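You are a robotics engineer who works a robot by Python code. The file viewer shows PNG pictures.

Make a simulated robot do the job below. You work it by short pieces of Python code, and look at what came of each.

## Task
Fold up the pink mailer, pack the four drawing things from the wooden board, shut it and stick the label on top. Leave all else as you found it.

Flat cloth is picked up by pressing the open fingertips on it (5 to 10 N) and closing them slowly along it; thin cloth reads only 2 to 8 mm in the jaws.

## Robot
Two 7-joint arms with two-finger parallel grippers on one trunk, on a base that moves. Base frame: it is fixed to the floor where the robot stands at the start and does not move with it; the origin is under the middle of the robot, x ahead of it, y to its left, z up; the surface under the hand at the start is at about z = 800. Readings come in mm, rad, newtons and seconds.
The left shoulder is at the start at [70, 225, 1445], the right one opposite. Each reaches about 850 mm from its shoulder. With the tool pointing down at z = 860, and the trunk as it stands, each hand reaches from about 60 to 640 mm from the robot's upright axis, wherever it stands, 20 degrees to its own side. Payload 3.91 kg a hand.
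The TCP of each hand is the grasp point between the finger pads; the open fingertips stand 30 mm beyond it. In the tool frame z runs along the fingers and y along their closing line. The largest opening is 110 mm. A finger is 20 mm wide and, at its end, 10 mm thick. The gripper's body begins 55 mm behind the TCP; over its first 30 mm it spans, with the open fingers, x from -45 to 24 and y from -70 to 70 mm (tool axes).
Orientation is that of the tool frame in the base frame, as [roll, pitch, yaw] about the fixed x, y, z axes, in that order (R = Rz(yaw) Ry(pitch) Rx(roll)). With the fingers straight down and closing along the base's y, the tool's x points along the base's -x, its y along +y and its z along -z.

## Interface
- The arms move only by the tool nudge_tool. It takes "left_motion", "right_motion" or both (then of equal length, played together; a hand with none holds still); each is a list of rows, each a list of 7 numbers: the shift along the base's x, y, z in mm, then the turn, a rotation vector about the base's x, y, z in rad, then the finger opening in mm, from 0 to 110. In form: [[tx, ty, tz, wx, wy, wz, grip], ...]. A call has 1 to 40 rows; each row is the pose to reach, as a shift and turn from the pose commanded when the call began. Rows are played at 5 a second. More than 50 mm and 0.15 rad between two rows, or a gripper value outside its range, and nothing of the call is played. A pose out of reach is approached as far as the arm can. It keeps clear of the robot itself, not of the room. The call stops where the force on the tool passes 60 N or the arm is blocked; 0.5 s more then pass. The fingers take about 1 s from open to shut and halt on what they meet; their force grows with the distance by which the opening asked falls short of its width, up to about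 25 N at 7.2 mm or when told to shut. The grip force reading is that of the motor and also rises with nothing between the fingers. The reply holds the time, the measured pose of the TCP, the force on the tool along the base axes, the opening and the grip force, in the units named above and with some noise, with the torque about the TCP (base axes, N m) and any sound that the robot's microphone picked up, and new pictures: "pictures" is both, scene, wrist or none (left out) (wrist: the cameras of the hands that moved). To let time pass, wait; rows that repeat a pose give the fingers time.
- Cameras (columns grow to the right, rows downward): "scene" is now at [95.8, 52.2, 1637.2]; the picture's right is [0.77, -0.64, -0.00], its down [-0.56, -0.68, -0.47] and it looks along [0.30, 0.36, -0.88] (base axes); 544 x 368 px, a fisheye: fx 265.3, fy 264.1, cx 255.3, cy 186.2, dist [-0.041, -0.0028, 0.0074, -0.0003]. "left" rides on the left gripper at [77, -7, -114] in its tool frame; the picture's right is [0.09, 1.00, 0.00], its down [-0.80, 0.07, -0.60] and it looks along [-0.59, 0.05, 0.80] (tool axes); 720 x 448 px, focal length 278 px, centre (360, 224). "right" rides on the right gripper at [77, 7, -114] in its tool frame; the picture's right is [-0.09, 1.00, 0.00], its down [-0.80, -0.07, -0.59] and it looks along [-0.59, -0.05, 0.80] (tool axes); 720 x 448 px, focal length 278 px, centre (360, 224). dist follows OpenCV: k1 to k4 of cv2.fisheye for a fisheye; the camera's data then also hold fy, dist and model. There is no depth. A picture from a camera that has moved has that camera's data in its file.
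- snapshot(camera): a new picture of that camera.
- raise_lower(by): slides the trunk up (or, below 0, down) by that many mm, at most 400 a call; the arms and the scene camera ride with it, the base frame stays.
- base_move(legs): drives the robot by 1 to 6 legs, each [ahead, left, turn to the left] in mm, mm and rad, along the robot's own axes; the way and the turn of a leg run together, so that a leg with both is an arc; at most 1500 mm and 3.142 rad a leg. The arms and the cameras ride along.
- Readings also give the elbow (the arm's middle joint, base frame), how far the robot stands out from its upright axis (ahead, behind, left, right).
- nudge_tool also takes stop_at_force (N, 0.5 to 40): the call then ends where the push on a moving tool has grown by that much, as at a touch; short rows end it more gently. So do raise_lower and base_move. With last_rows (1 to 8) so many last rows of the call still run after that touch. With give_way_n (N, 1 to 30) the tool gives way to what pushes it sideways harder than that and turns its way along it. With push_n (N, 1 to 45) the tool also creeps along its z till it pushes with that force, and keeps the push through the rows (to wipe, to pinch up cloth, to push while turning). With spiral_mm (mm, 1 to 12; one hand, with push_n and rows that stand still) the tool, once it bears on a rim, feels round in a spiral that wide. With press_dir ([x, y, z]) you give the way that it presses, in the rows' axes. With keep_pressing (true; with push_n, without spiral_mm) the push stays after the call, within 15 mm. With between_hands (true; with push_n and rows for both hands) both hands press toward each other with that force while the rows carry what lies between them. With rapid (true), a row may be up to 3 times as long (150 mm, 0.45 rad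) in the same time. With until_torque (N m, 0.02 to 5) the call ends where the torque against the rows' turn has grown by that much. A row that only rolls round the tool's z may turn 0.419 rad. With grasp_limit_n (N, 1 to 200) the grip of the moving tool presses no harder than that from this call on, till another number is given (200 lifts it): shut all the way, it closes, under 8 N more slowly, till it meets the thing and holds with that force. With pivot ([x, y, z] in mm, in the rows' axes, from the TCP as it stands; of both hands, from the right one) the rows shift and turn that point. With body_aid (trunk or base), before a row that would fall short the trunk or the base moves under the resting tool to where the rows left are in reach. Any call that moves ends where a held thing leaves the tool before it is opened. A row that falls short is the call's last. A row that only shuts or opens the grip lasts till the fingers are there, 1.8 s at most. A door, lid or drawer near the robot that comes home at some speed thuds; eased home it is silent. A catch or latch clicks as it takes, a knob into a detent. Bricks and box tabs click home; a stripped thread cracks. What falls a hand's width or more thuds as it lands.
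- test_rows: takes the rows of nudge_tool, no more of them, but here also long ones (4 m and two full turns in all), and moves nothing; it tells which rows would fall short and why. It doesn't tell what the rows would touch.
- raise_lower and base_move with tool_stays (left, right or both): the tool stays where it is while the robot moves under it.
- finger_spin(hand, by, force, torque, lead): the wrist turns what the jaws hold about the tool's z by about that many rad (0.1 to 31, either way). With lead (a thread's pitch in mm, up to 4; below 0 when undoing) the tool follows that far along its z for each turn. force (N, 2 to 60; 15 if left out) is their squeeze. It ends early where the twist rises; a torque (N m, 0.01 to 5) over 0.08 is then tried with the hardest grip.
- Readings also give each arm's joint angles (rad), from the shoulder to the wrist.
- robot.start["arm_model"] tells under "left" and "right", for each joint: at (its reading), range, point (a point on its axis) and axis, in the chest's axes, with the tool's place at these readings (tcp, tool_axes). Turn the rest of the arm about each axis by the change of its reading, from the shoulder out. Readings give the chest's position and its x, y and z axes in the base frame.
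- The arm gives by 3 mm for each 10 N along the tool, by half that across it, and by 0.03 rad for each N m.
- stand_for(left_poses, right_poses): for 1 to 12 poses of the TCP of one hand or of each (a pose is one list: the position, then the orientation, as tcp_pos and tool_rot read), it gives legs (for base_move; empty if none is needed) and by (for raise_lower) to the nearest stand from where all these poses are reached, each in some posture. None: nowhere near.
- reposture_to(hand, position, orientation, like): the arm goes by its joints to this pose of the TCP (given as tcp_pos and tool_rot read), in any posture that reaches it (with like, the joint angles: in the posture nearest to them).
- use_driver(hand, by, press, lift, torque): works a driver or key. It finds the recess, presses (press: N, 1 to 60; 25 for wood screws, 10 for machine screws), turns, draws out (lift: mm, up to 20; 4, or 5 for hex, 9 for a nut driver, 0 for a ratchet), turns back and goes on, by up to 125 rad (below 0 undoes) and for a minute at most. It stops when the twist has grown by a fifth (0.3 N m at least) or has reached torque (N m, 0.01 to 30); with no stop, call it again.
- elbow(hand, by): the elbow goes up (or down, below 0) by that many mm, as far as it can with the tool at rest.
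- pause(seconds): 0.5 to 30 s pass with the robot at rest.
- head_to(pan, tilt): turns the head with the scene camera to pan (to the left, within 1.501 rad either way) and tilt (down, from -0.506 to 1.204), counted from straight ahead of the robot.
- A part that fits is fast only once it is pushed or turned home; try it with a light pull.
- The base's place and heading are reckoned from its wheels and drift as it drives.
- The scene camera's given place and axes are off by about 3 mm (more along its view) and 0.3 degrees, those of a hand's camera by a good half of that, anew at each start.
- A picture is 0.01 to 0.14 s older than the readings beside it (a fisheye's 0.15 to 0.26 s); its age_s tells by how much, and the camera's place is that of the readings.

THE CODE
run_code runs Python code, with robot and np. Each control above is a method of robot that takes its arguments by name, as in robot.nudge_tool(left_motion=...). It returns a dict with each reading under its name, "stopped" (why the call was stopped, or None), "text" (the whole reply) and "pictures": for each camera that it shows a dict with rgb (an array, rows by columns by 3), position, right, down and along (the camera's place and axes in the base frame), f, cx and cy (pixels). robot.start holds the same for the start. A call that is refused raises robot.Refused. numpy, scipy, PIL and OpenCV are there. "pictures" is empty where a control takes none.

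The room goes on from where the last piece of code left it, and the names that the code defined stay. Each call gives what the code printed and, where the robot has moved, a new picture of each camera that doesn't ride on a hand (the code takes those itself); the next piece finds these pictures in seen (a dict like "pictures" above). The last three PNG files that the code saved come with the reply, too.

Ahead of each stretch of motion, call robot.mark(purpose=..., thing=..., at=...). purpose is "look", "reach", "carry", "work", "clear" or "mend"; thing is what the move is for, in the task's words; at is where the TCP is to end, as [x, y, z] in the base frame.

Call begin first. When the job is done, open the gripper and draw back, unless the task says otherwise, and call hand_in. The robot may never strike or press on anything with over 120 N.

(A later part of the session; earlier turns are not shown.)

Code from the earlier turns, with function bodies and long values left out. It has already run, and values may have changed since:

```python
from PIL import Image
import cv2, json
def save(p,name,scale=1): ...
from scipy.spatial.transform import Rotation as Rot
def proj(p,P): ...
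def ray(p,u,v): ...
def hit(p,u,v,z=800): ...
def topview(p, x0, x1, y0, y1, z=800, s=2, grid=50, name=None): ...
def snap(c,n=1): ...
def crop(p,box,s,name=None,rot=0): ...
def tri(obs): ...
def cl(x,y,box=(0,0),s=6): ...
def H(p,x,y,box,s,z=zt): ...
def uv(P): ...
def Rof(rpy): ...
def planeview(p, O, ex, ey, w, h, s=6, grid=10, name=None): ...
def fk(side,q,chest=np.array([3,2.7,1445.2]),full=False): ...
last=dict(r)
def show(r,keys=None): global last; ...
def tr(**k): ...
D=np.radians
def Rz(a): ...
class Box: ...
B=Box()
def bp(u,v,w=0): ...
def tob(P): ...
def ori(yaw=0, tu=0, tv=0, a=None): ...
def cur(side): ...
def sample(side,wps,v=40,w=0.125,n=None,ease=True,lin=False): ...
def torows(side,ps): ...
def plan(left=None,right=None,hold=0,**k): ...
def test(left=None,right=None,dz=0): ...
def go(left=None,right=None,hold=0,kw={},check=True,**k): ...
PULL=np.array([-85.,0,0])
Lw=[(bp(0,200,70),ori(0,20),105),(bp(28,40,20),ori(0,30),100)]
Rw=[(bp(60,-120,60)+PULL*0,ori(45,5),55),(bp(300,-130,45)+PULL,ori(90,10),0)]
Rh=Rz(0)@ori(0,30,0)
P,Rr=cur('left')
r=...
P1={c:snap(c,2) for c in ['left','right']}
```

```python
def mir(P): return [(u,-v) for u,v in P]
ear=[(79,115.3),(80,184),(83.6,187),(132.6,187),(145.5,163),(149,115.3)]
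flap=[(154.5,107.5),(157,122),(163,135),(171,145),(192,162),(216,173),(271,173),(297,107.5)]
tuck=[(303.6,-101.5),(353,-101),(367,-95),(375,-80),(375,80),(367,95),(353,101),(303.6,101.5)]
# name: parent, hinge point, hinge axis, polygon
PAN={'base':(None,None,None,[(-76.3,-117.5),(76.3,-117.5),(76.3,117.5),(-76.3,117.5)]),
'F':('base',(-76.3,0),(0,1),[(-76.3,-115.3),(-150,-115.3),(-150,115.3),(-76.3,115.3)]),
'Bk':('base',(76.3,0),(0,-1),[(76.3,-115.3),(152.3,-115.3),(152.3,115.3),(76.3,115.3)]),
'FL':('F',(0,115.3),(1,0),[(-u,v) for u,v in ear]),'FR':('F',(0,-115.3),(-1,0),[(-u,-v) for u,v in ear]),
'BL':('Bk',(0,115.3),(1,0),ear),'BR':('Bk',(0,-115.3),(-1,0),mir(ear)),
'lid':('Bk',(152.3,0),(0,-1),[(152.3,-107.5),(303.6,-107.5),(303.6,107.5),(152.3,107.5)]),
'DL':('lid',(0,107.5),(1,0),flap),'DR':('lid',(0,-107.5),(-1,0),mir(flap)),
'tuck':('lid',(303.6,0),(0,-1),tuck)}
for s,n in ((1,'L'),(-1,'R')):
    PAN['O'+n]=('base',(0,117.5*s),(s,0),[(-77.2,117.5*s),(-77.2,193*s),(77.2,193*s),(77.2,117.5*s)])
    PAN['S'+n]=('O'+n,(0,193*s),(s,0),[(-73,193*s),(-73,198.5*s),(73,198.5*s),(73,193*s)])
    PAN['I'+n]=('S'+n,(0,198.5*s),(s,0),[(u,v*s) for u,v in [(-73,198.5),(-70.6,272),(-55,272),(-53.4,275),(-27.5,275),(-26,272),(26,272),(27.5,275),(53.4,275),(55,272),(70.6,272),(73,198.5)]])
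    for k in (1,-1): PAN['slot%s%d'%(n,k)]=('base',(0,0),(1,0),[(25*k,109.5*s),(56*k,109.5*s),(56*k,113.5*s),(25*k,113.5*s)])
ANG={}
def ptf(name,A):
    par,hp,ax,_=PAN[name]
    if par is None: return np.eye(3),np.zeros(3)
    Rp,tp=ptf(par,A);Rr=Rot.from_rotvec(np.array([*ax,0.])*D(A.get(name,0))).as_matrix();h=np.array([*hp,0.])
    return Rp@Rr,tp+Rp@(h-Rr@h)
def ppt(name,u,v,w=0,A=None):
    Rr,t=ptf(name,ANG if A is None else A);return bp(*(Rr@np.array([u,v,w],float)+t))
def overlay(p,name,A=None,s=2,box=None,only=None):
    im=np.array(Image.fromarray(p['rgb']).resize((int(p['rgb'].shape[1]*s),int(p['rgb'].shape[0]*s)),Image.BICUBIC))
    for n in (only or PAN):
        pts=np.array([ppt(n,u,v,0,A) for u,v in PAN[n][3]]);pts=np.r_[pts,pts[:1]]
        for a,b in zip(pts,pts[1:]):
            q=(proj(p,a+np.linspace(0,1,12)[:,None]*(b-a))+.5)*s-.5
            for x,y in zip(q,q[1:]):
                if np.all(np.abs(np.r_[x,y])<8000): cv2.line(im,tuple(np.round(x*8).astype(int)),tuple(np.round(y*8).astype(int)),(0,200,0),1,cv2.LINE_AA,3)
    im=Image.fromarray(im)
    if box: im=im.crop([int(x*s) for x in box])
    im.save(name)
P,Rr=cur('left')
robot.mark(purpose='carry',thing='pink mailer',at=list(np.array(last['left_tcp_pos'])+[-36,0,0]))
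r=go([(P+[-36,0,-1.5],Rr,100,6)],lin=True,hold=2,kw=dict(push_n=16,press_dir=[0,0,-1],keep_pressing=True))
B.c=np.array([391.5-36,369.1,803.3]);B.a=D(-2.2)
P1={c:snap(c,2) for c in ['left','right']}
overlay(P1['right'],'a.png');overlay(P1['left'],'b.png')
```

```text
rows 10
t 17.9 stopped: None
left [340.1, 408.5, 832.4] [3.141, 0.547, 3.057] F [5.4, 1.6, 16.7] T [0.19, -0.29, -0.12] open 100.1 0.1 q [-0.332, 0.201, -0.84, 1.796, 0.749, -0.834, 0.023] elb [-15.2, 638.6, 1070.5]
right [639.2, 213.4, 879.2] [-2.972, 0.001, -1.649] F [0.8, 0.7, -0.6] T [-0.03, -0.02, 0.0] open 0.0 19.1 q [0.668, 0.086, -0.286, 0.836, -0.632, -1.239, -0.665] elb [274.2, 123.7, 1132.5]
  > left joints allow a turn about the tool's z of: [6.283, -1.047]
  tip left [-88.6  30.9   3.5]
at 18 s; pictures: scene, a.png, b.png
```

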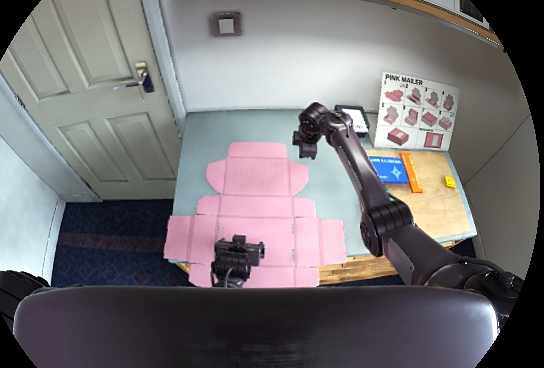

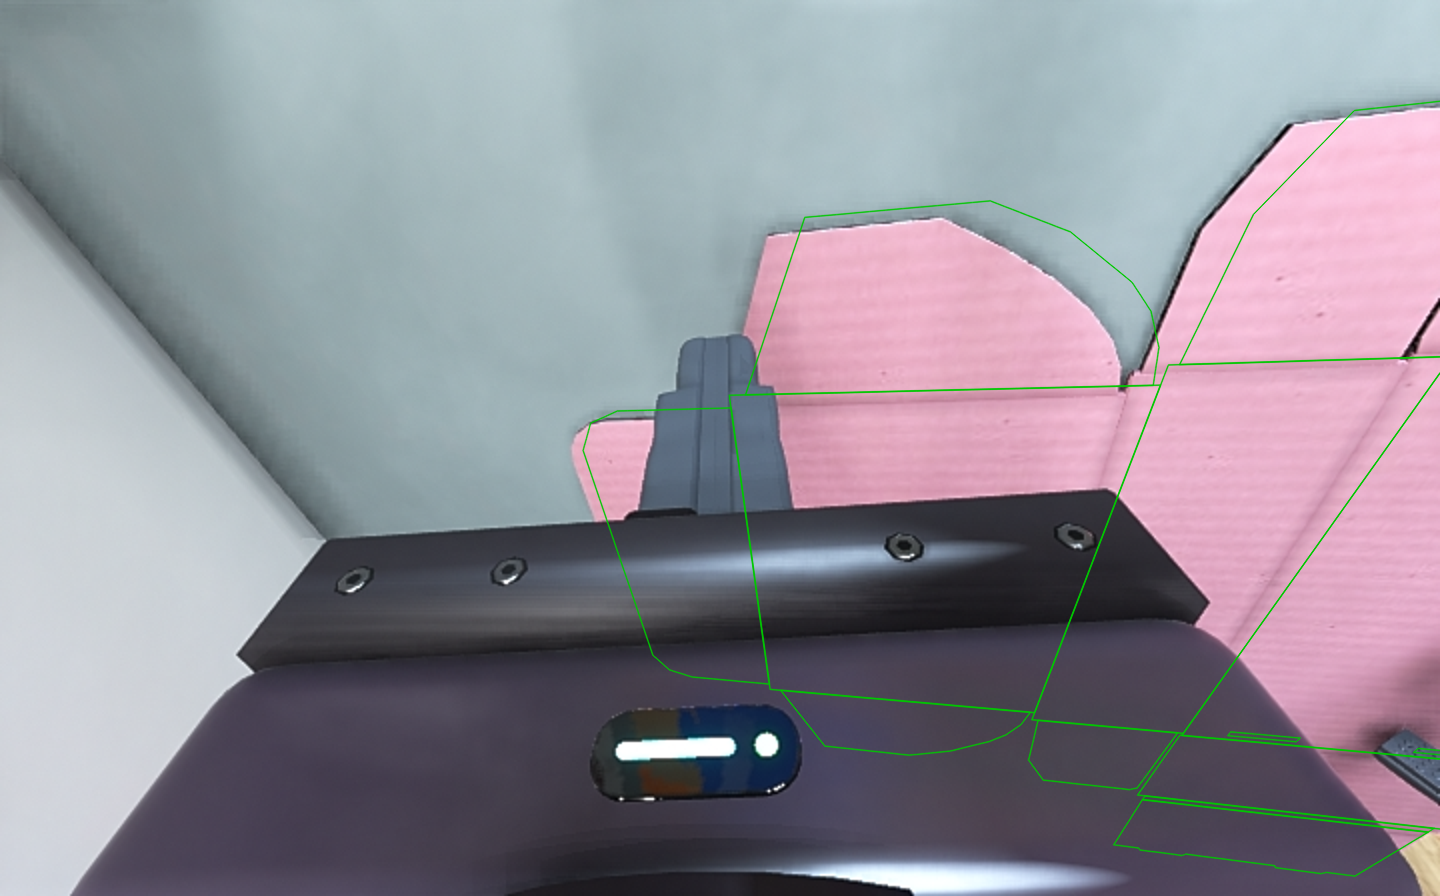

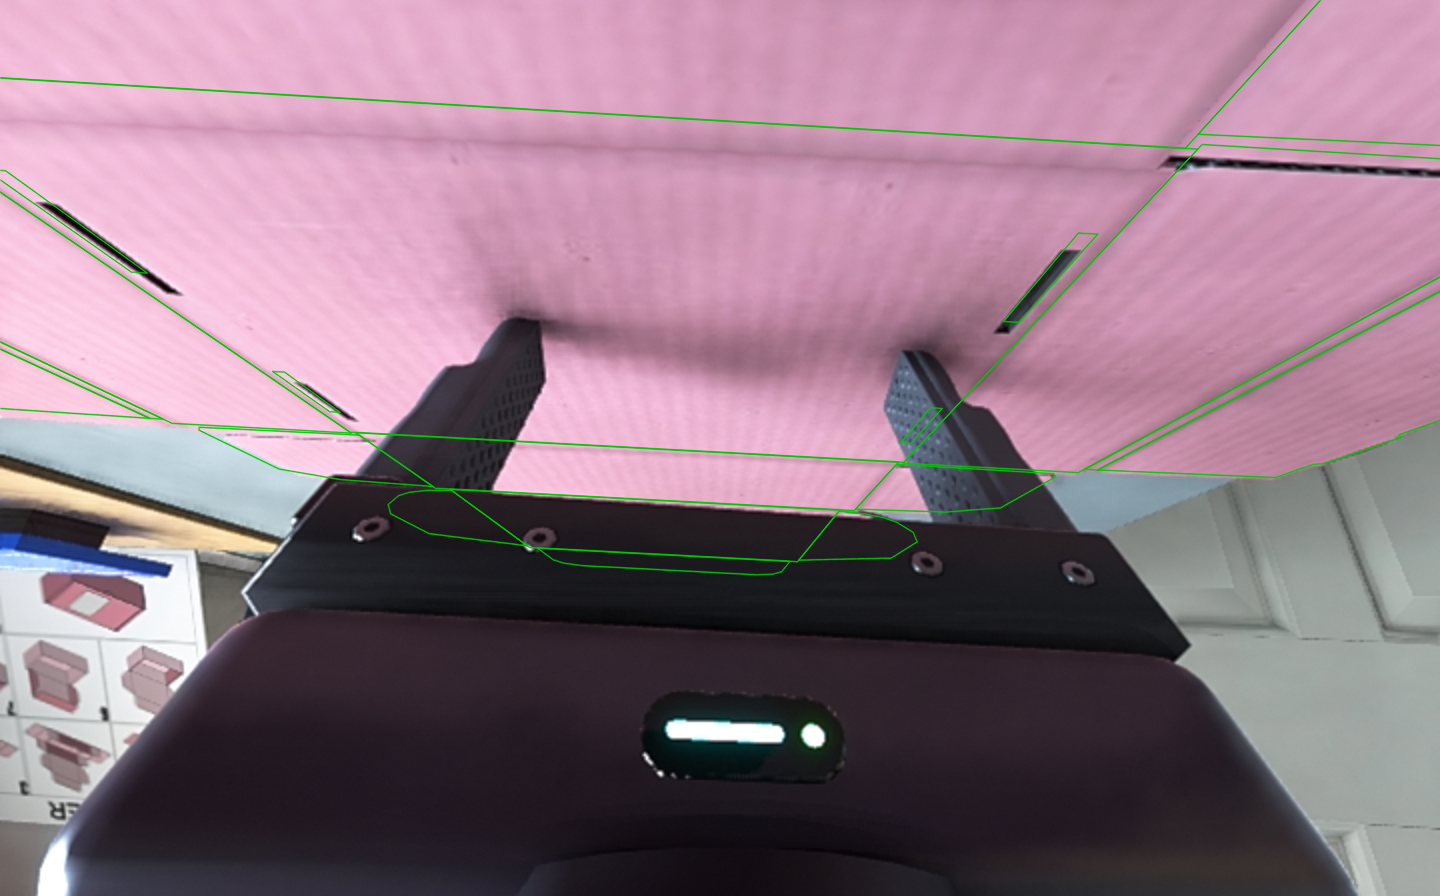

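```python
from scipy.optimize import least_squares
def fit(obs,free=('x','y','a'),s=2,verbose=True):
    # obs: (picture, px, py, panel, u, v) with px,py in the s-times picture
    def setp(x):
        for k,val in zip(free,x):
            if k=='x':B.c[0]=val
            elif k=='y':B.c[1]=val
            elif k=='z':B.c[2]=val
            elif k=='a':B.a=D(val)
            else: ANG[k]=val
    x0=[{'x':B.c[0],'y':B.c[1],'z':B.c[2],'a':np.degrees(B.a)}.get(k,ANG.get(k,0)) for k in free]
    def res(x):
        setp(x);o=[]
        for ob in obs:
            p,px,py,n,u,v=ob[:6];X=ppt(n,u,v,ob[6] if len(ob)>6 else 0);d=ray(p,px/s-.5,py/s-.5);e=X-p['position'];o+=list(e-(e@d)*d)
        return np.array(o)
    sol=least_squares(res,x0);e=res(sol.x).reshape(-1,3)
    if verbose: print({k:round(float(v),1) for k,v in zip(free,sol.x)},'err mm',np.linalg.norm(e,axis=1).round(1))
Rp,Lp=P1['right'],P1['left']
oR=[(Rp,767,235,'DR',271,-173),(Rp,940,218,'DR',216,-173),(Rp,1290,124,'BR',132.6,-187),(Rp,1200,228,'BR',145.5,-163),(Rp,1120,392,'lid',153,-107.5)]
oL=[(Lp,1070,251,'base',-56,111.5),(Lp,1001,332,'base',-25,111.5),(Lp,46,204,'base',-56,-111.5),(Lp,174,293,'base',-25,-111.5),(Lp,350,419,'base',56,-111.5)]
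fit(oL);fit(oR);fit(oL+oR)
overlay(Rp,'a.png')
print(tob(cur('left')[0]))
for tu in (5,10,15):
  Rw=[(bp(318,-125,10),ori(90,tu),0),(bp(318,-112,0),ori(90,tu),0)]+[(bp(76+242*np.cos(D(t)),-110,242*np.sin(D(t))),ori(90,tu+t*.5),0) for t in range(15,106,15)]
  print(tu,test(None,Rw))
```

```text
{'x': 362.4, 'y': 369.5, 'a': -1.4} err mm [0.4 0.6 0.7 0.8 1. ]
{'x': 364.7, 'y': 367.8, 'a': -1.0} err mm [0.4 1.  0.3 0.6 0.4]
{'x': 363.7, 'y': 368.3, 'a': -1.0} err mm [1.3 1.3 1.4 1.6 2.  1.1 2.  1.  0.5 0.5]
[-8.71879451 38.77192545  3.47734215]
5 right hand would fall short: row 1, 2 (row 1: the arm is stretched; short by 13.0 mm and 0.017 rad; another posture of the arm reaches the last pose; with body_aid the robot looks for a place from which the rows are in reach)
10 right hand would fall short: row 2 (row 2: the arm is stretched; short by 12.0 mm and 0.0 rad; another posture of the arm reaches the last pose; with body_aid the robot looks for a place from which the rows are in reach)
15 every row is in reach
at 18 s; pictures: scene, a.png
```

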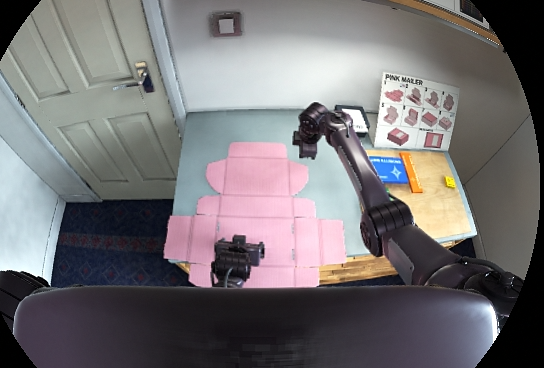

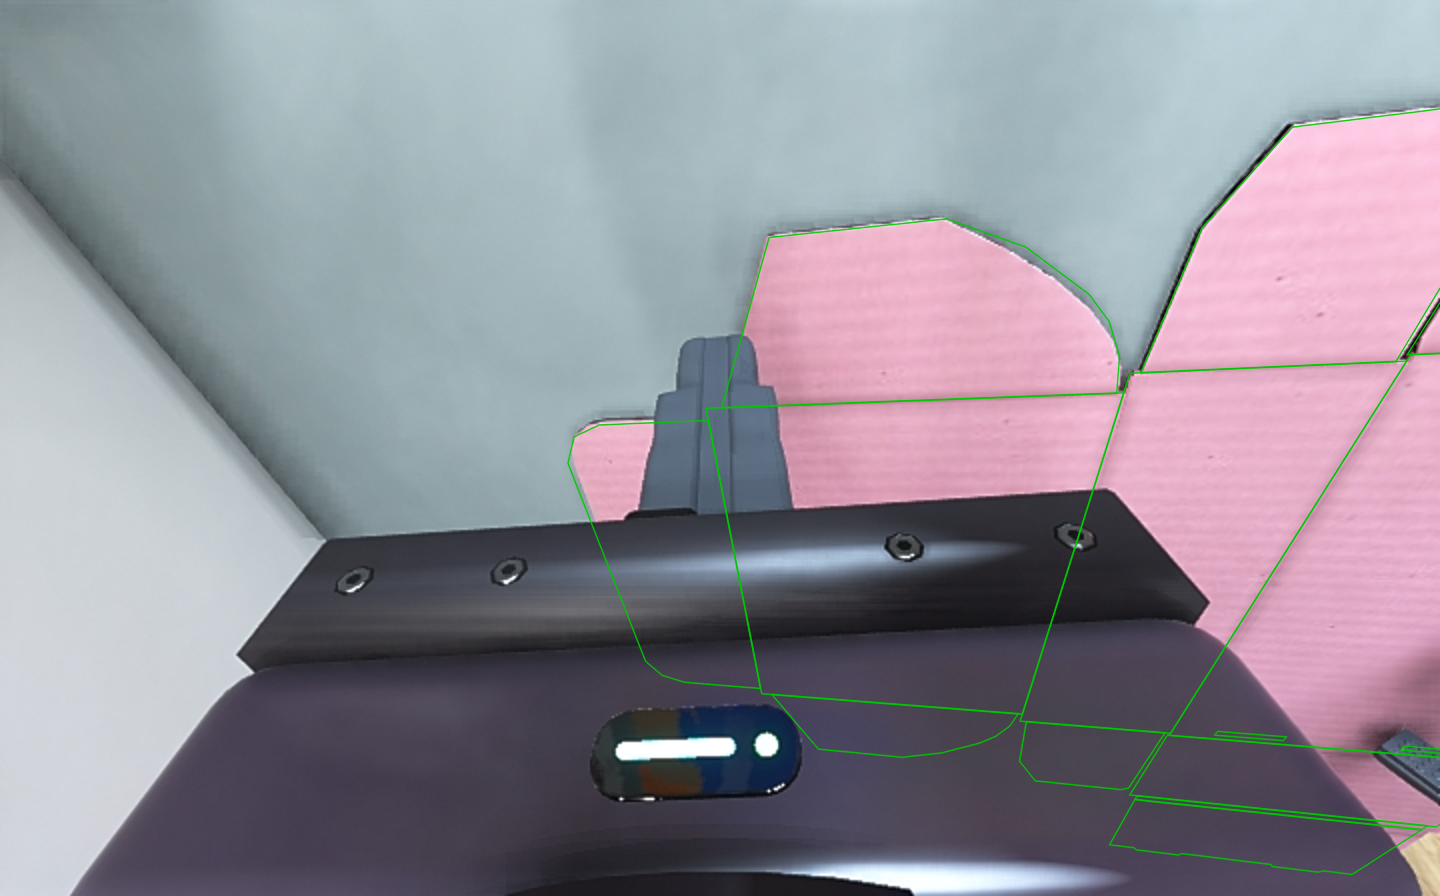

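```python
fit(oR)
robot.mark(purpose='reach',thing='lid of the pink mailer',at=list(bp(316,-118,30)))
r=robot.raise_lower(by=-50,tool_stays='both');show(r);print(r['chest position'])
for tu in (3,6):
  for mode in (.5,.7):
    Rw=[(bp(318,-125,10),ori(90,tu),0),(bp(318,-112,-3),ori(90,tu),0)]+[(bp(76+242*np.cos(D(t)),-110,242*np.sin(D(t))),ori(90,tu+t*mode),0) for t in range(10,106,10)]
    print(tu,mode,test(None,Rw))
```

```text
{'x': 364.7, 'y': 367.8, 'a': -1.0} err mm [0.4 1.  0.3 0.6 0.4]
t 19.4 stopped: None
left [337.0, 408.1, 833.2] [-3.141, 0.54, 3.053] F [1.3, 2.1, 16.3] T [0.18, -0.12, -0.07] open 100.1 0.1 q [-0.304, 0.222, -0.913, 1.937, 0.944, -0.949, -0.136] elb [-9.0, 640.6, 1020.5]
right [638.5, 213.7, 879.4] [-2.972, 0.001, -1.649] F [-0.4, -1.0, 0.0] T [0.02, 0.01, 0.0] open 0.0 19.6 q [0.656, 0.059, -0.171, 0.97, -0.744, -1.398, -0.625] elb [273.2, 127.4, 1082.6]
[2.4, 366.9, 1307.6]
3 0.5 right hand would fall short: row 2, 12 (row 2: joint 4 at its end (1 is at the shoulder); short by 17.0 mm and 0.0 rad; the last pose is in reach with the trunk moved by 50.0 mm; with body_aid the robot looks for a place from which the rows are in reach)
3 0.7 right hand would fall short: row 2 (row 2: joint 4 at its end (1 is at the shoulder); short by 17.0 mm and 0.0 rad; another posture of the arm reaches the last pose; with body_aid the robot looks for a place from which the rows are in reach)
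6 0.5 right hand would fall short: row 12 (row 12: joint 4 at its end (1 is at the shoulder); short by 11.0 mm and 0.017 rad; the last pose is in reach with the trunk moved by 50.0 mm; with body_aid the robot looks for a place from which the rows are in reach)
6 0.7 every row is in reach
at 19 s; pictures: scene
```

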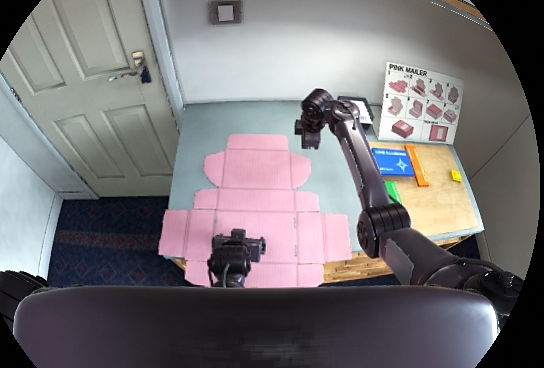

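```python
robot.mark(purpose='reach',thing='lid of the pink mailer',at=list(bp(314,-118,29)))
r=go(None,[(bp(312,-124,22),ori(90,10),0),(bp(320,-118,7),ori(90,10),0)],v=22)
P1={c:snap(c,2) for c in ['right']}
overlay(P1['right'],'a.png',s=3,box=(180,60,620,280))
```

```text
rows 4
t 20.8 stopped: None
left [337.0, 408.1, 833.3] [-3.139, 0.54, 3.053] F [0.7, 1.6, 14.2] T [0.17, -0.12, -0.1] open 100.1 0.0 q [-0.304, 0.222, -0.915, 1.939, 0.948, -0.951, -0.138] elb [-8.8, 643.6, 1020.6]
right [677.1, 245.1, 840.0] [-2.968, -0.001, -1.586] F [-0.4, -0.3, 0.9] T [0.01, 0.01, -0.03] open 0.0 19.7 q [0.888, -0.01, -0.351, 0.49, -0.517, -1.122, -0.798] elb [317.7, 158.4, 1132.6]
  > right joints allow a turn about the tool's z of: [5.236, -2.443]
  tip right [ 319.7 -117.2    7.2]
at 21 s; pictures: scene, a.png
```

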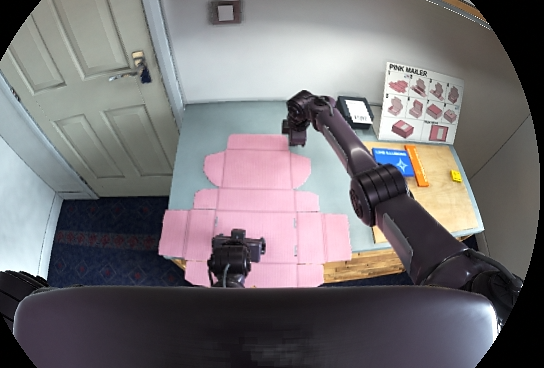

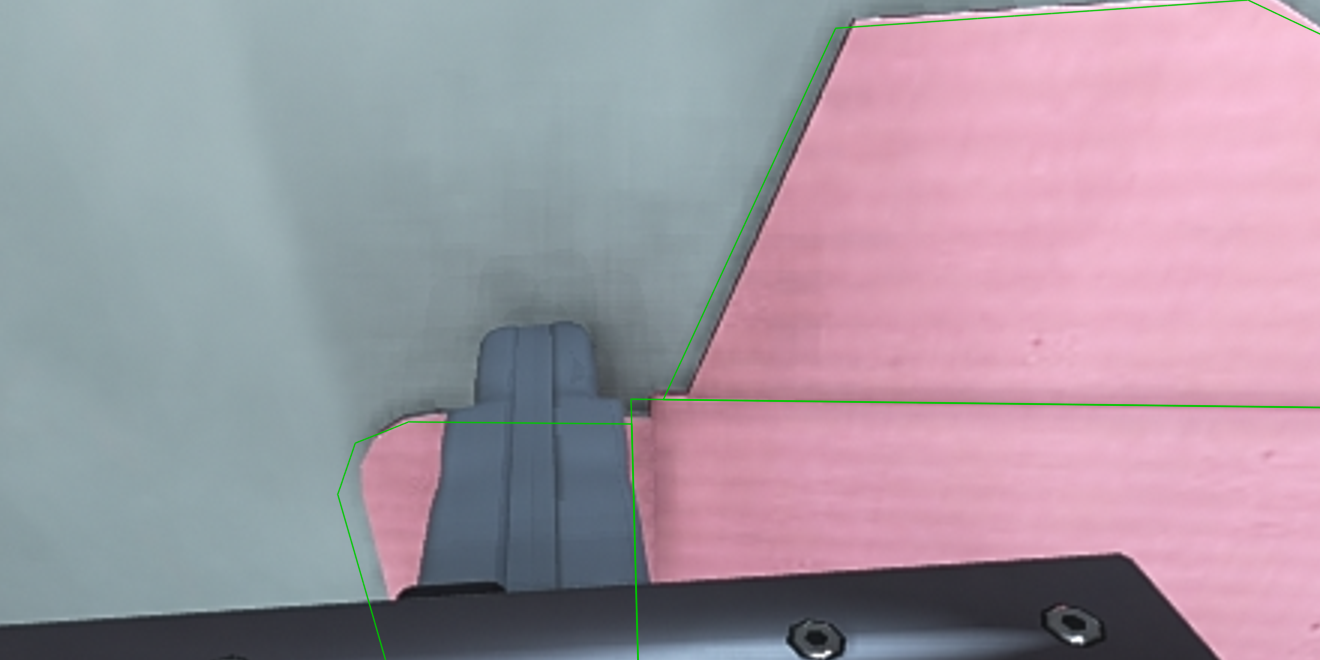

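```python
Rp=P1['right']
fit([(Rp,1393,199,'DR',271,-173),(Rp,1230,572,'DR',297,-107.5),(Rp,1192,575,'lid',303.6,-107.5)],free=('x','y'),s=3)
print(tob(cur('right')[0]))
r=go(None,[(bp(321,-116,-6),ori(90,10),0)],v=2.5,ease=False,kw=dict(stop_at_force=3))
P1={c:snap(c,2) for c in ['right']}
overlay(P1['right'],'a.png',s=5,box=(260,120,480,260))
```

```text
{'x': 360.7, 'y': 366.6} err mm [1.6 1.4 0.4]
[ 323.6737237  -115.9759902     7.15089695]
rows 6
t 22.4 stopped: stopped in row 6 (right hand): the force on the tool changed by as much as was asked; the commanded pose now lies on the row's line, as far along as the tool got
left [337.0, 408.1, 833.3] [-3.139, 0.54, 3.053] F [1.3, 0.8, 15.2] T [0.16, -0.16, -0.11] open 100.1 0.0 q [-0.304, 0.22, -0.913, 1.937, 0.948, -0.951, -0.138] elb [-8.8, 643.6, 1020.6]
right [676.4, 245.7, 830.9] [-2.97, -0.001, -1.586] F [0.7, -0.5, 0.7] T [0.02, 0.01, -0.03] open 0.0 19.5 q [0.897, -0.016, -0.361, 0.447, -0.494, -1.091, -0.817] elb [320.8, 156.0, 1133.7]
  > right joints allow a turn about the tool's z of: [5.061, -2.443]
  > stopped in row 6 (right hand): the force on the tool changed by as much as was asked; the commanded pose now lies on the row's line, as far along as the tool got
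  tip right [ 322.9 -115.4   -2. ]
at 22 s; pictures: scene, a.png
```

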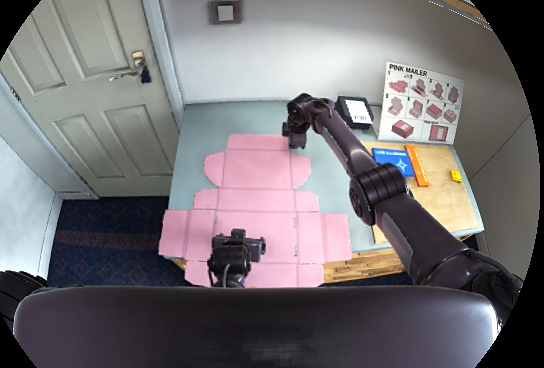

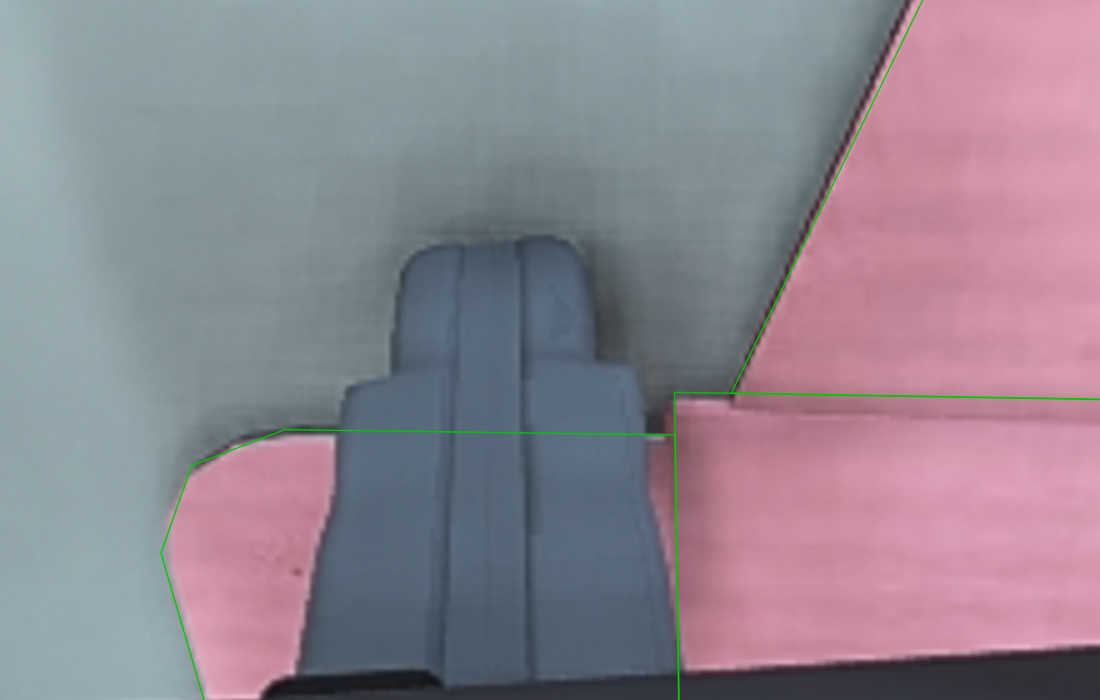

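```python
def tilt_for(t): return 10 if t<10 else (t if t<50 else 50+(t-50)*.35)
def arcR(t,v,rad=246.4):
    rr=rad-min(3,t/8)
    return bp(76.3+rr*np.cos(D(t)),v,-1.9+rr*np.sin(D(t)))
print(test(None,[(arcR(t,-108),ori(90,tilt_for(t)),0) for t in range(0,106,7)]))
robot.mark(purpose='work',thing='lid and back wall of the pink mailer',at=list(arcR(100,-110)-30*ori(90,tilt_for(100))[:,2]))
r=robot.nudge_tool(left_motion=[[0,0,0,0,0,0,100]]*3,push_n=26,press_dir=[0,0,-1],keep_pressing=True);show(r)
ev=Rz(B.a)[:,1]
P,Rr=cur('right');v0=tob(P)[1]+3
ps=[(arcR(0,v0),Rr,0)]*5+[(arcR(t,v0),ori(90,tilt_for(t)),0) for t in (.5,1.5,3,5,8,11,14,17,20,22)]
rows=torows('right',ps)
r=robot.nudge_tool(right_motion=rows+[rows[-1]]*1,push_n=2.8,press_dir=list(ev),keep_pressing=True,pictures='both');show(r);print(tob(cur('right')[0]))
save(r['pictures']['right'],'a.png',2)
save(snap('left'),'b.png',2)
```

```text
right hand would fall short: row 16 (row 16: the arm would meet the robot's body; short by 21.0 mm and 0.035 rad; the last pose is in reach with the trunk moved by 50.0 mm; with body_aid the robot looks for a place from which the rows are in reach)
t 23.2 stopped: None
left [336.8, 408.1, 833.1] [3.141, 0.544, 3.055] F [-0.6, 2.3, 27.7] T [0.29, -0.19, -0.09] open 100.1 0.0 q [-0.305, 0.22, -0.911, 1.936, 0.941, -0.942, -0.133] elb [-8.8, 643.6, 1020.6]
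right [676.1, 245.6, 833.0] [-2.968, -0.001, -1.586] F [-0.5, -0.1, 0.0] T [0.04, 0.01, 0.03] open 0.0 19.6 q [0.899, -0.017, -0.361, 0.442, -0.489, -1.087, -0.82] elb [320.9, 155.3, 1137.7]
  > left joints allow a turn about the tool's z of: [6.283, -1.047]
t 26.9 stopped: None
left [336.8, 408.1, 833.1] [3.141, 0.544, 3.055] F [-0.7, 2.3, 27.6] T [0.26, -0.19, -0.1] open 100.1 0.0 q [-0.305, 0.22, -0.911, 1.936, 0.941, -0.944, -0.133] elb [-8.8, 643.6, 1020.6]
right [650.0, 260.6, 918.3] [-2.76, 0.003, -1.597] F [0.1, 0.1, 0.1] T [-0.01, 0.01, 0.02] open 0.0 19.4 q [0.609, 0.099, -0.358, 1.183, -0.668, -1.311, -0.557] elb [257.2, 120.8, 1070.5]
  > right joints allow a turn about the tool's z of: [2.793, -4.189]
[ 302.29746124 -100.94827241   87.15794398]
at 27 s; pictures: scene, a.png, b.png
```

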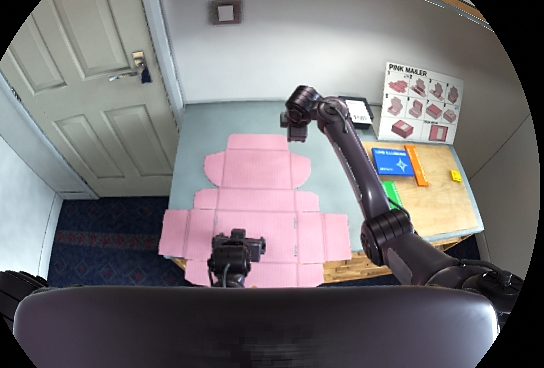

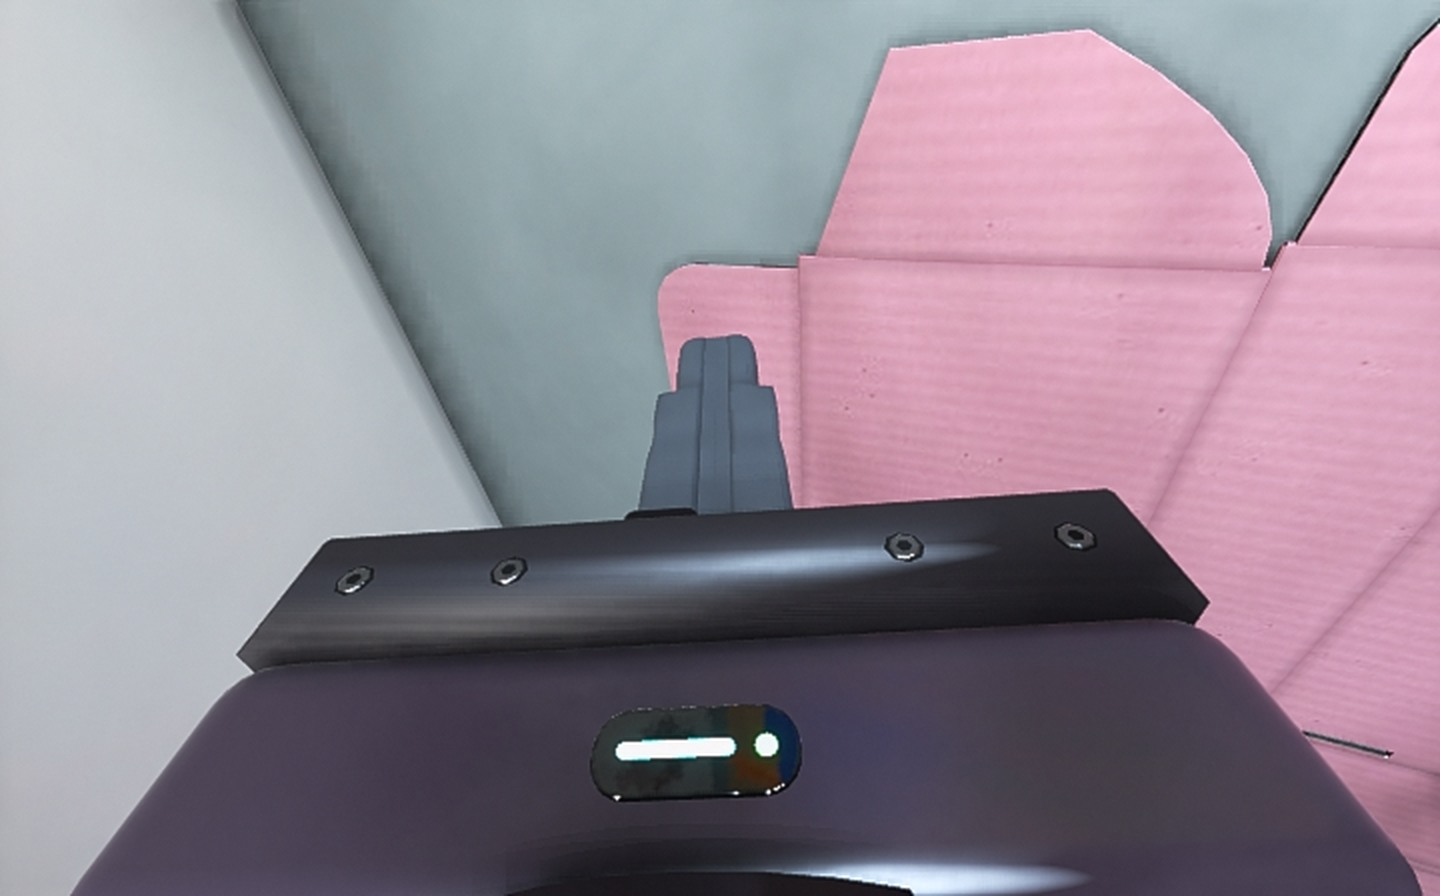

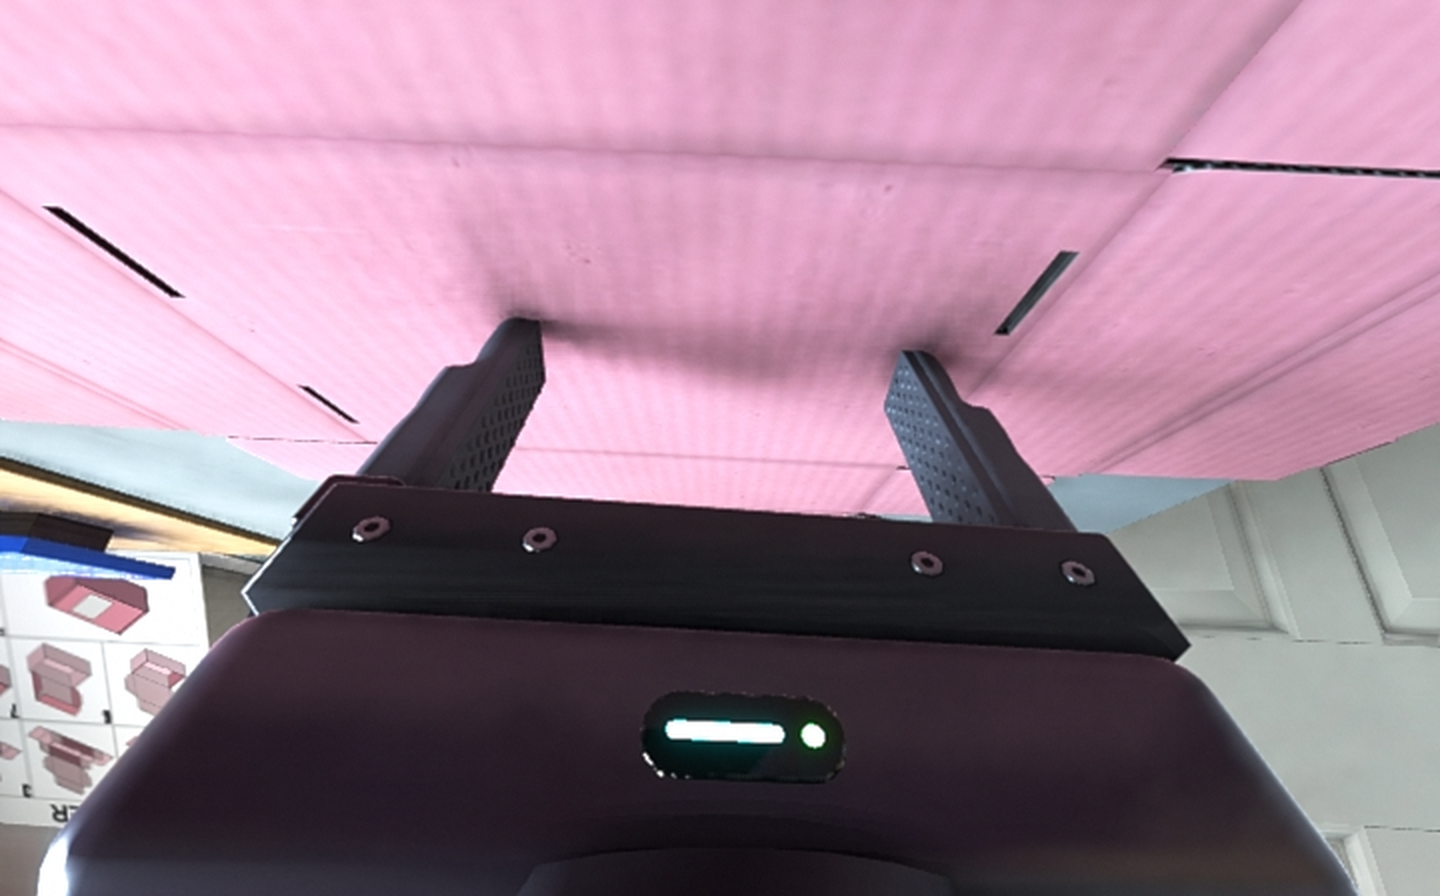

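```python
robot.mark(purpose='mend',thing='lid of the pink mailer',at=list(bp(314,-112,28)))
r=go(None,[(bp(316,-118,25),ori(90,12),0),(bp(320,-116,3),ori(90,8),0,12)],v=35)
r=go(None,[(bp(320,-115,-6),ori(90,8),0)],v=2.5,ease=False,kw=dict(stop_at_force=3))
P,Rr=cur('right')
r=go(None,[(P+ev*2+[0,0,-.3],Rr,0)],v=2,ease=False,hold=4,kw=dict(push_n=3.5,press_dir=list(ev),keep_pressing=True))
P1={c:snap(c,2) for c in ['right']}
overlay(P1['right'],'a.png',s=5,box=(260,120,480,260))
```

```text
rows 5
t 29.0 stopped: None
left [336.8, 408.1, 833.1] [3.141, 0.544, 3.057] F [-0.9, 2.5, 26.0] T [0.27, -0.13, -0.11] open 100.1 0.1 q [-0.305, 0.22, -0.913, 1.936, 0.942, -0.944, -0.133] elb [-8.8, 643.6, 1020.6]
right [673.9, 244.8, 834.8] [-2.994, -0.003, -1.584] F [-0.1, -0.1, 0.7] T [-0.02, 0.0, 0.02] open 0.0 20.0 q [0.92, -0.019, -0.356, 0.415, -0.522, -1.105, -0.803] elb [322.4, 157.5, 1141.0]
  > right joints allow a turn about the tool's z of: [5.061, -2.269]
  tip right [ 319.7 -116.4    1.8]
rows 4
t 30.4 stopped: stopped in row 4 (right hand): the force on the tool changed by as much as was asked; the commanded pose now lies on the row's line, as far along as the tool got
left [336.8, 408.1, 833.1] [3.141, 0.544, 3.057] F [0.1, 1.7, 26.5] T [0.25, -0.19, -0.13] open 100.1 0.1 q [-0.305, 0.22, -0.913, 1.936, 0.942, -0.944, -0.133] elb [-8.8, 643.6, 1020.6]
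right [675.6, 245.0, 830.4] [-3.001, -0.001, -1.582] F [0.0, -0.1, -1.0] T [0.02, -0.02, 0.04] open 0.0 19.8 q [0.956, -0.04, -0.351, 0.333, -0.482, -1.077, -0.845] elb [330.3, 163.5, 1149.4]
  > right joints allow a turn about the tool's z of: [4.887, -2.269]
  > stopped in row 4 (right hand): the force on the tool changed by as much as was asked; the commanded pose now lies on the row's line, as far along as the tool got
  tip right [ 321.2 -116.1   -2.6]
rows 6
t 31.9 stopped: None
left [336.8, 408.1, 833.1] [3.141, 0.544, 3.057] F [0.1, 1.6, 26.9] T [0.26, -0.16, -0.1] open 100.1 0.0 q [-0.305, 0.22, -0.911, 1.936, 0.941, -0.942, -0.133] elb [-8.8, 643.6, 1020.6]
right [676.1, 250.7, 830.8] [-3.001, -0.003, -1.582] F [-1.5, -0.6, 2.2] T [-0.03, 0.09, 0.0] open 0.0 19.5 q [0.974, -0.059, -0.351, 0.297, -0.454, -1.066, -0.864] elb [331.7, 171.2, 1154.1]
  > right joints allow a turn about the tool's z of: [4.887, -2.094]
  tip right [ 321.6 -110.4   -2.2]
at 32 s; pictures: scene, a.png
```

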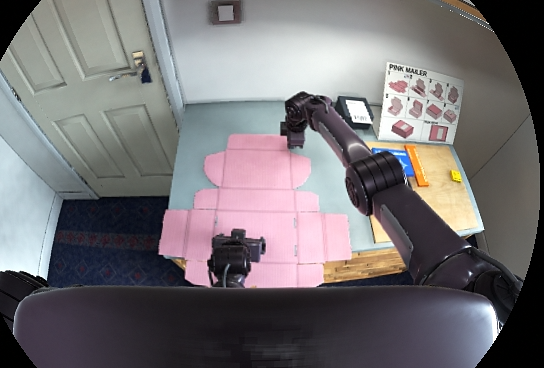

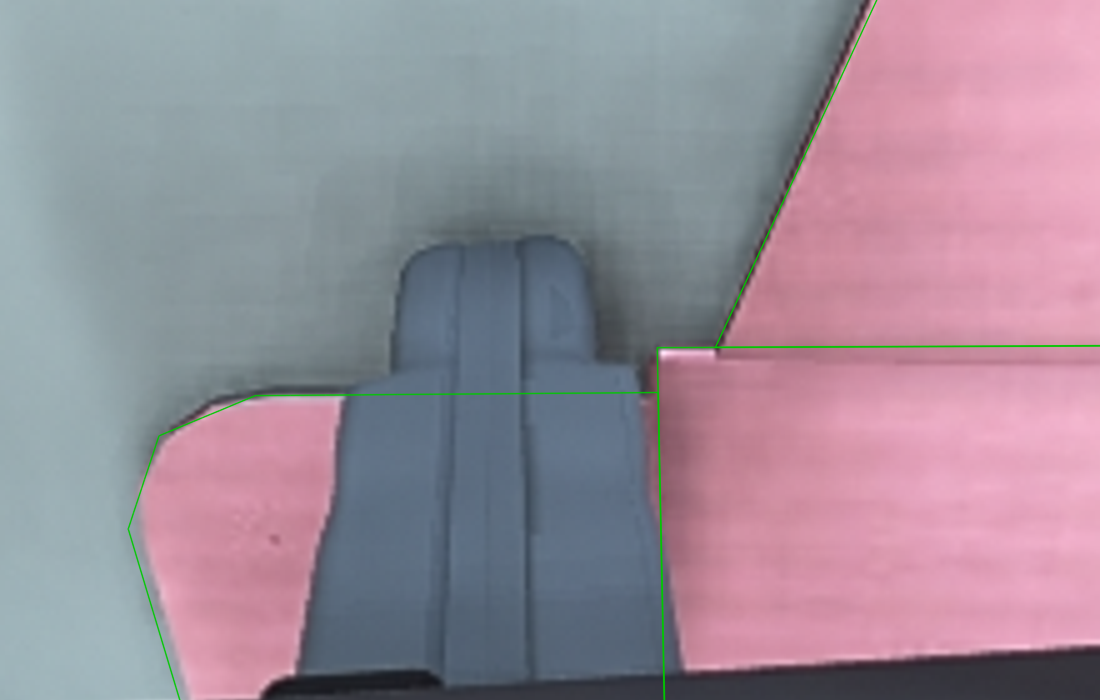

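```python
P,Rr=cur('right')
r=go(None,[(P+ev*12+[0,0,.4],Rr,0)],v=2,ease=False,kw=dict(stop_at_force=3))
r=robot.pause(seconds=.6);show(r)
P1={c:snap(c,2) for c in ['right']}
overlay(P1['right'],'a.png',s=5,box=(260,120,480,260))
```

```text
rows 7
t 33.0 stopped: stopped in row 3 (right hand): the force on the tool changed by as much as was asked; the commanded pose now lies on the row's line, as far along as the tool got
left [336.8, 408.0, 833.1] [3.141, 0.544, 3.057] F [-0.7, 2.2, 26.7] T [0.26, -0.21, -0.08] open 100.1 0.0 q [-0.305, 0.22, -0.911, 1.936, 0.941, -0.944, -0.133] elb [-8.8, 643.6, 1020.6]
right [676.1, 250.8, 830.8] [-3.001, -0.003, -1.582] F [-0.5, -1.9, 2.9] T [-0.01, 0.01, -0.01] open 0.0 19.6 q [0.974, -0.059, -0.351, 0.297, -0.456, -1.068, -0.864] elb [331.7, 171.2, 1154.1]
  > right joints allow a turn about the tool's z of: [4.887, -2.094]
  > stopped in row 3 (right hand): the force on the tool changed by as much as was asked; the commanded pose now lies on the row's line, as far along as the tool got
  tip right [ 321.6 -110.3   -2.2]
t 33.6 stopped: None
left [336.8, 408.0, 833.1] [3.141, 0.544, 3.057] F [-1.2, 1.5, 26.5] T [0.25, -0.22, -0.06] open 100.1 0.1 q [-0.305, 0.22, -0.911, 1.936, 0.941, -0.944, -0.133] elb [-8.8, 643.6, 1020.6]
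right [676.1, 250.7, 830.8] [-3.001, -0.003, -1.582] F [0.1, -1.3, 1.6] T [0.03, 0.03, -0.02] open 0.0 20.3 q [0.974, -0.059, -0.351, 0.297, -0.456, -1.066, -0.864] elb [331.7, 171.2, 1154.1]
at 34 s; pictures: scene, a.png
```

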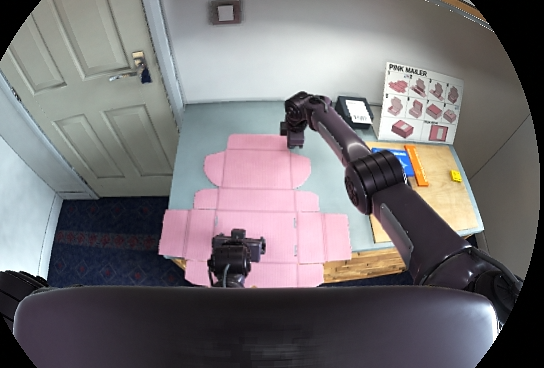

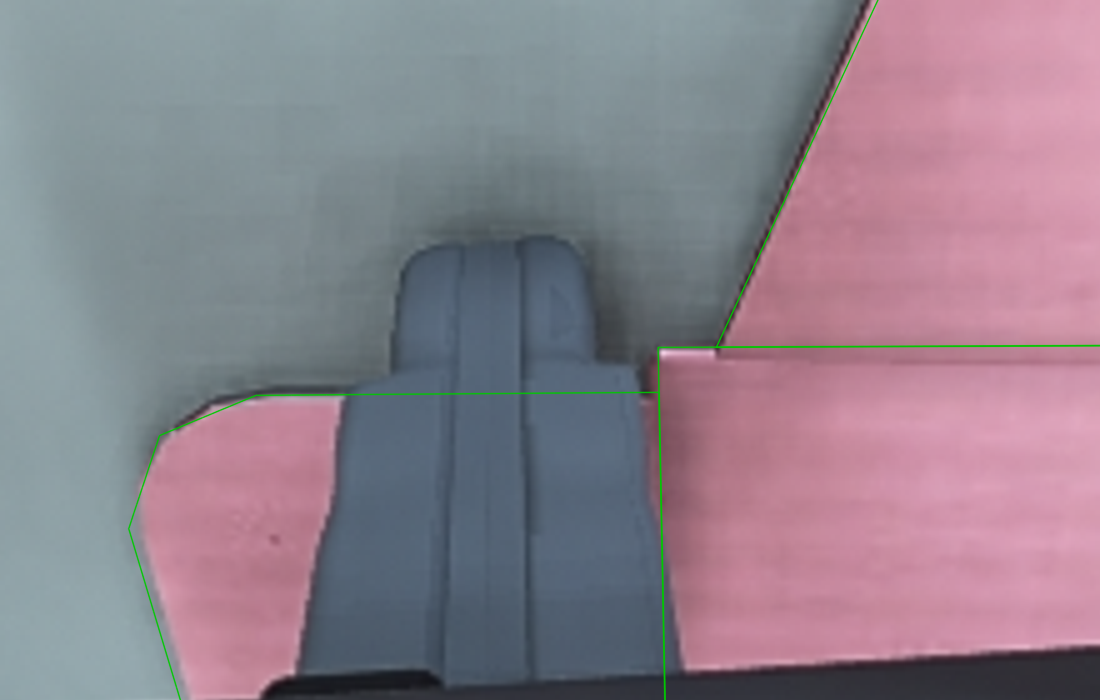

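```python
P,Rr=cur('right');q=tob(P);v0=q[1]+.6
rad=q[0]-76.3;w0=q[2]
def arcR(t,v):
    rr=rad-min(3,t/8)
    return bp(76.3+rr*np.cos(D(t)),v,w0+rr*np.sin(D(t)))
def tilt_for(t): return 8 if t<8 else (t if t<50 else 50+(t-50)*.35)
robot.mark(purpose='work',thing='lid and back wall of the pink mailer',at=list(arcR(95,-110)-30*ori(90,tilt_for(95))[:,2]))
ps=[(arcR(0,v0),Rr,0)]*2+[(arcR(t,v0),ori(90,tilt_for(t)),0) for t in (.3,1,2,3.5,5,6,6)]
r=robot.nudge_tool(right_motion=torows('right',ps),push_n=4,press_dir=list(ev),keep_pressing=True,pictures='wrist');show(r);print(tob(cur('right')[0]))
Rp=r['pictures']['right']
overlay(Rp,'a.png',s=2)
```

```text
t 35.7 stopped: None
left [337.0, 408.1, 833.1] [-3.141, 0.544, 3.057] F [-1.4, 2.0, 27.1] T [0.25, -0.22, -0.04] open 100.1 0.0 q [-0.304, 0.22, -0.913, 1.934, 0.944, -0.942, -0.133] elb [-8.8, 643.6, 1020.6]
right [673.3, 259.2, 857.5] [-3.002, 0.003, -1.596] F [-0.6, -0.6, 0.5] T [0.01, 0.0, 0.01] open 0.0 19.8 q [0.915, -0.03, -0.333, 0.489, -0.579, -1.182, -0.733] elb [321.5, 159.2, 1139.6]
  > right joints allow a turn about the tool's z of: [5.236, -2.443]
[ 318.62085589 -101.8699404    24.49195099]
at 36 s; pictures: scene, a.png
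```

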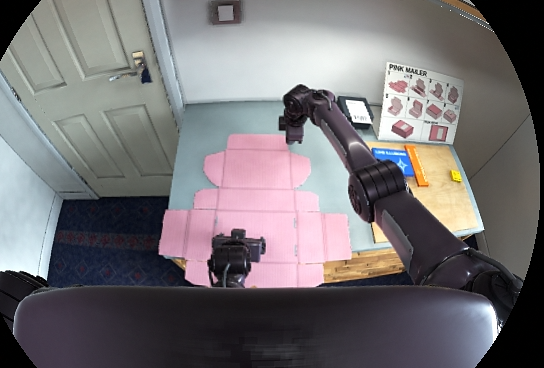

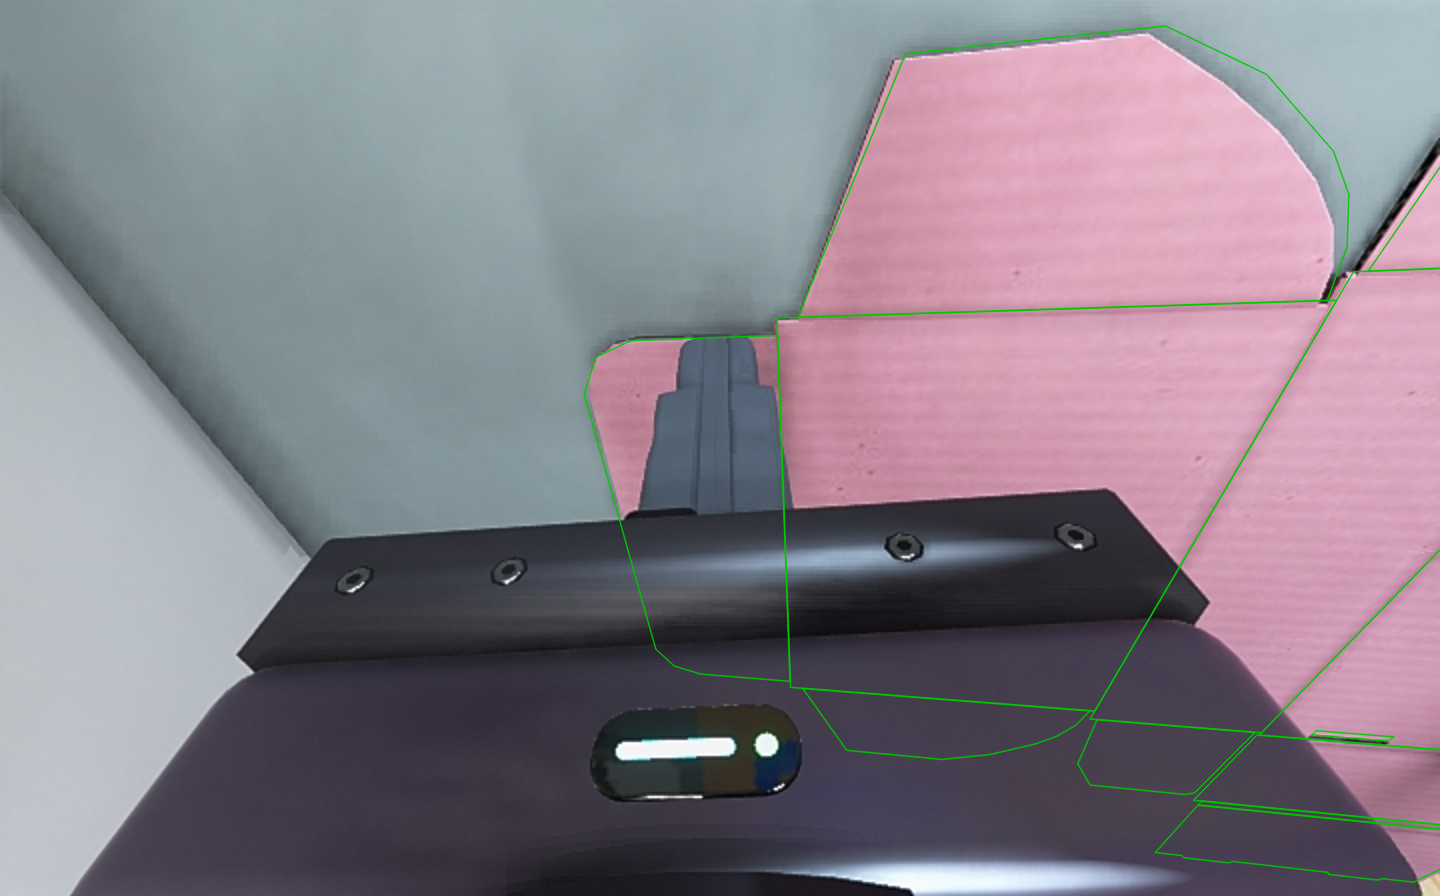

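```python
Rq=P1['right']
Tq=np.array([676.1,250.7,830.8]);Rt=Rof([-3.001,-0.003,-1.582])
im=np.array(crop(Rq,(300,140,420,220),12))
for x in (10,-10):
    for z,col in ((30,(0,255,0)),(0,(255,255,0))):
        q=(proj(Rq,[Tq+Rt@[x,y,z] for y in (-10,10)])+.5-[300,140])*12
        cv2.line(im,tuple(q[0].astype(int)),tuple(q[1].astype(int)),col if x>0 else (255,0,0),1)
Image.fromarray(im).save('a.png')
# the left fingers as the right camera and the left camera see them
Lq=snap('left',2)
crop(Lq,(220,140,300,220),12,'b.png')
crop(Lq,(420,150,500,230),12,'c.png')
```

```text
at 36 s; pictures: a.png, b.png, c.png
```

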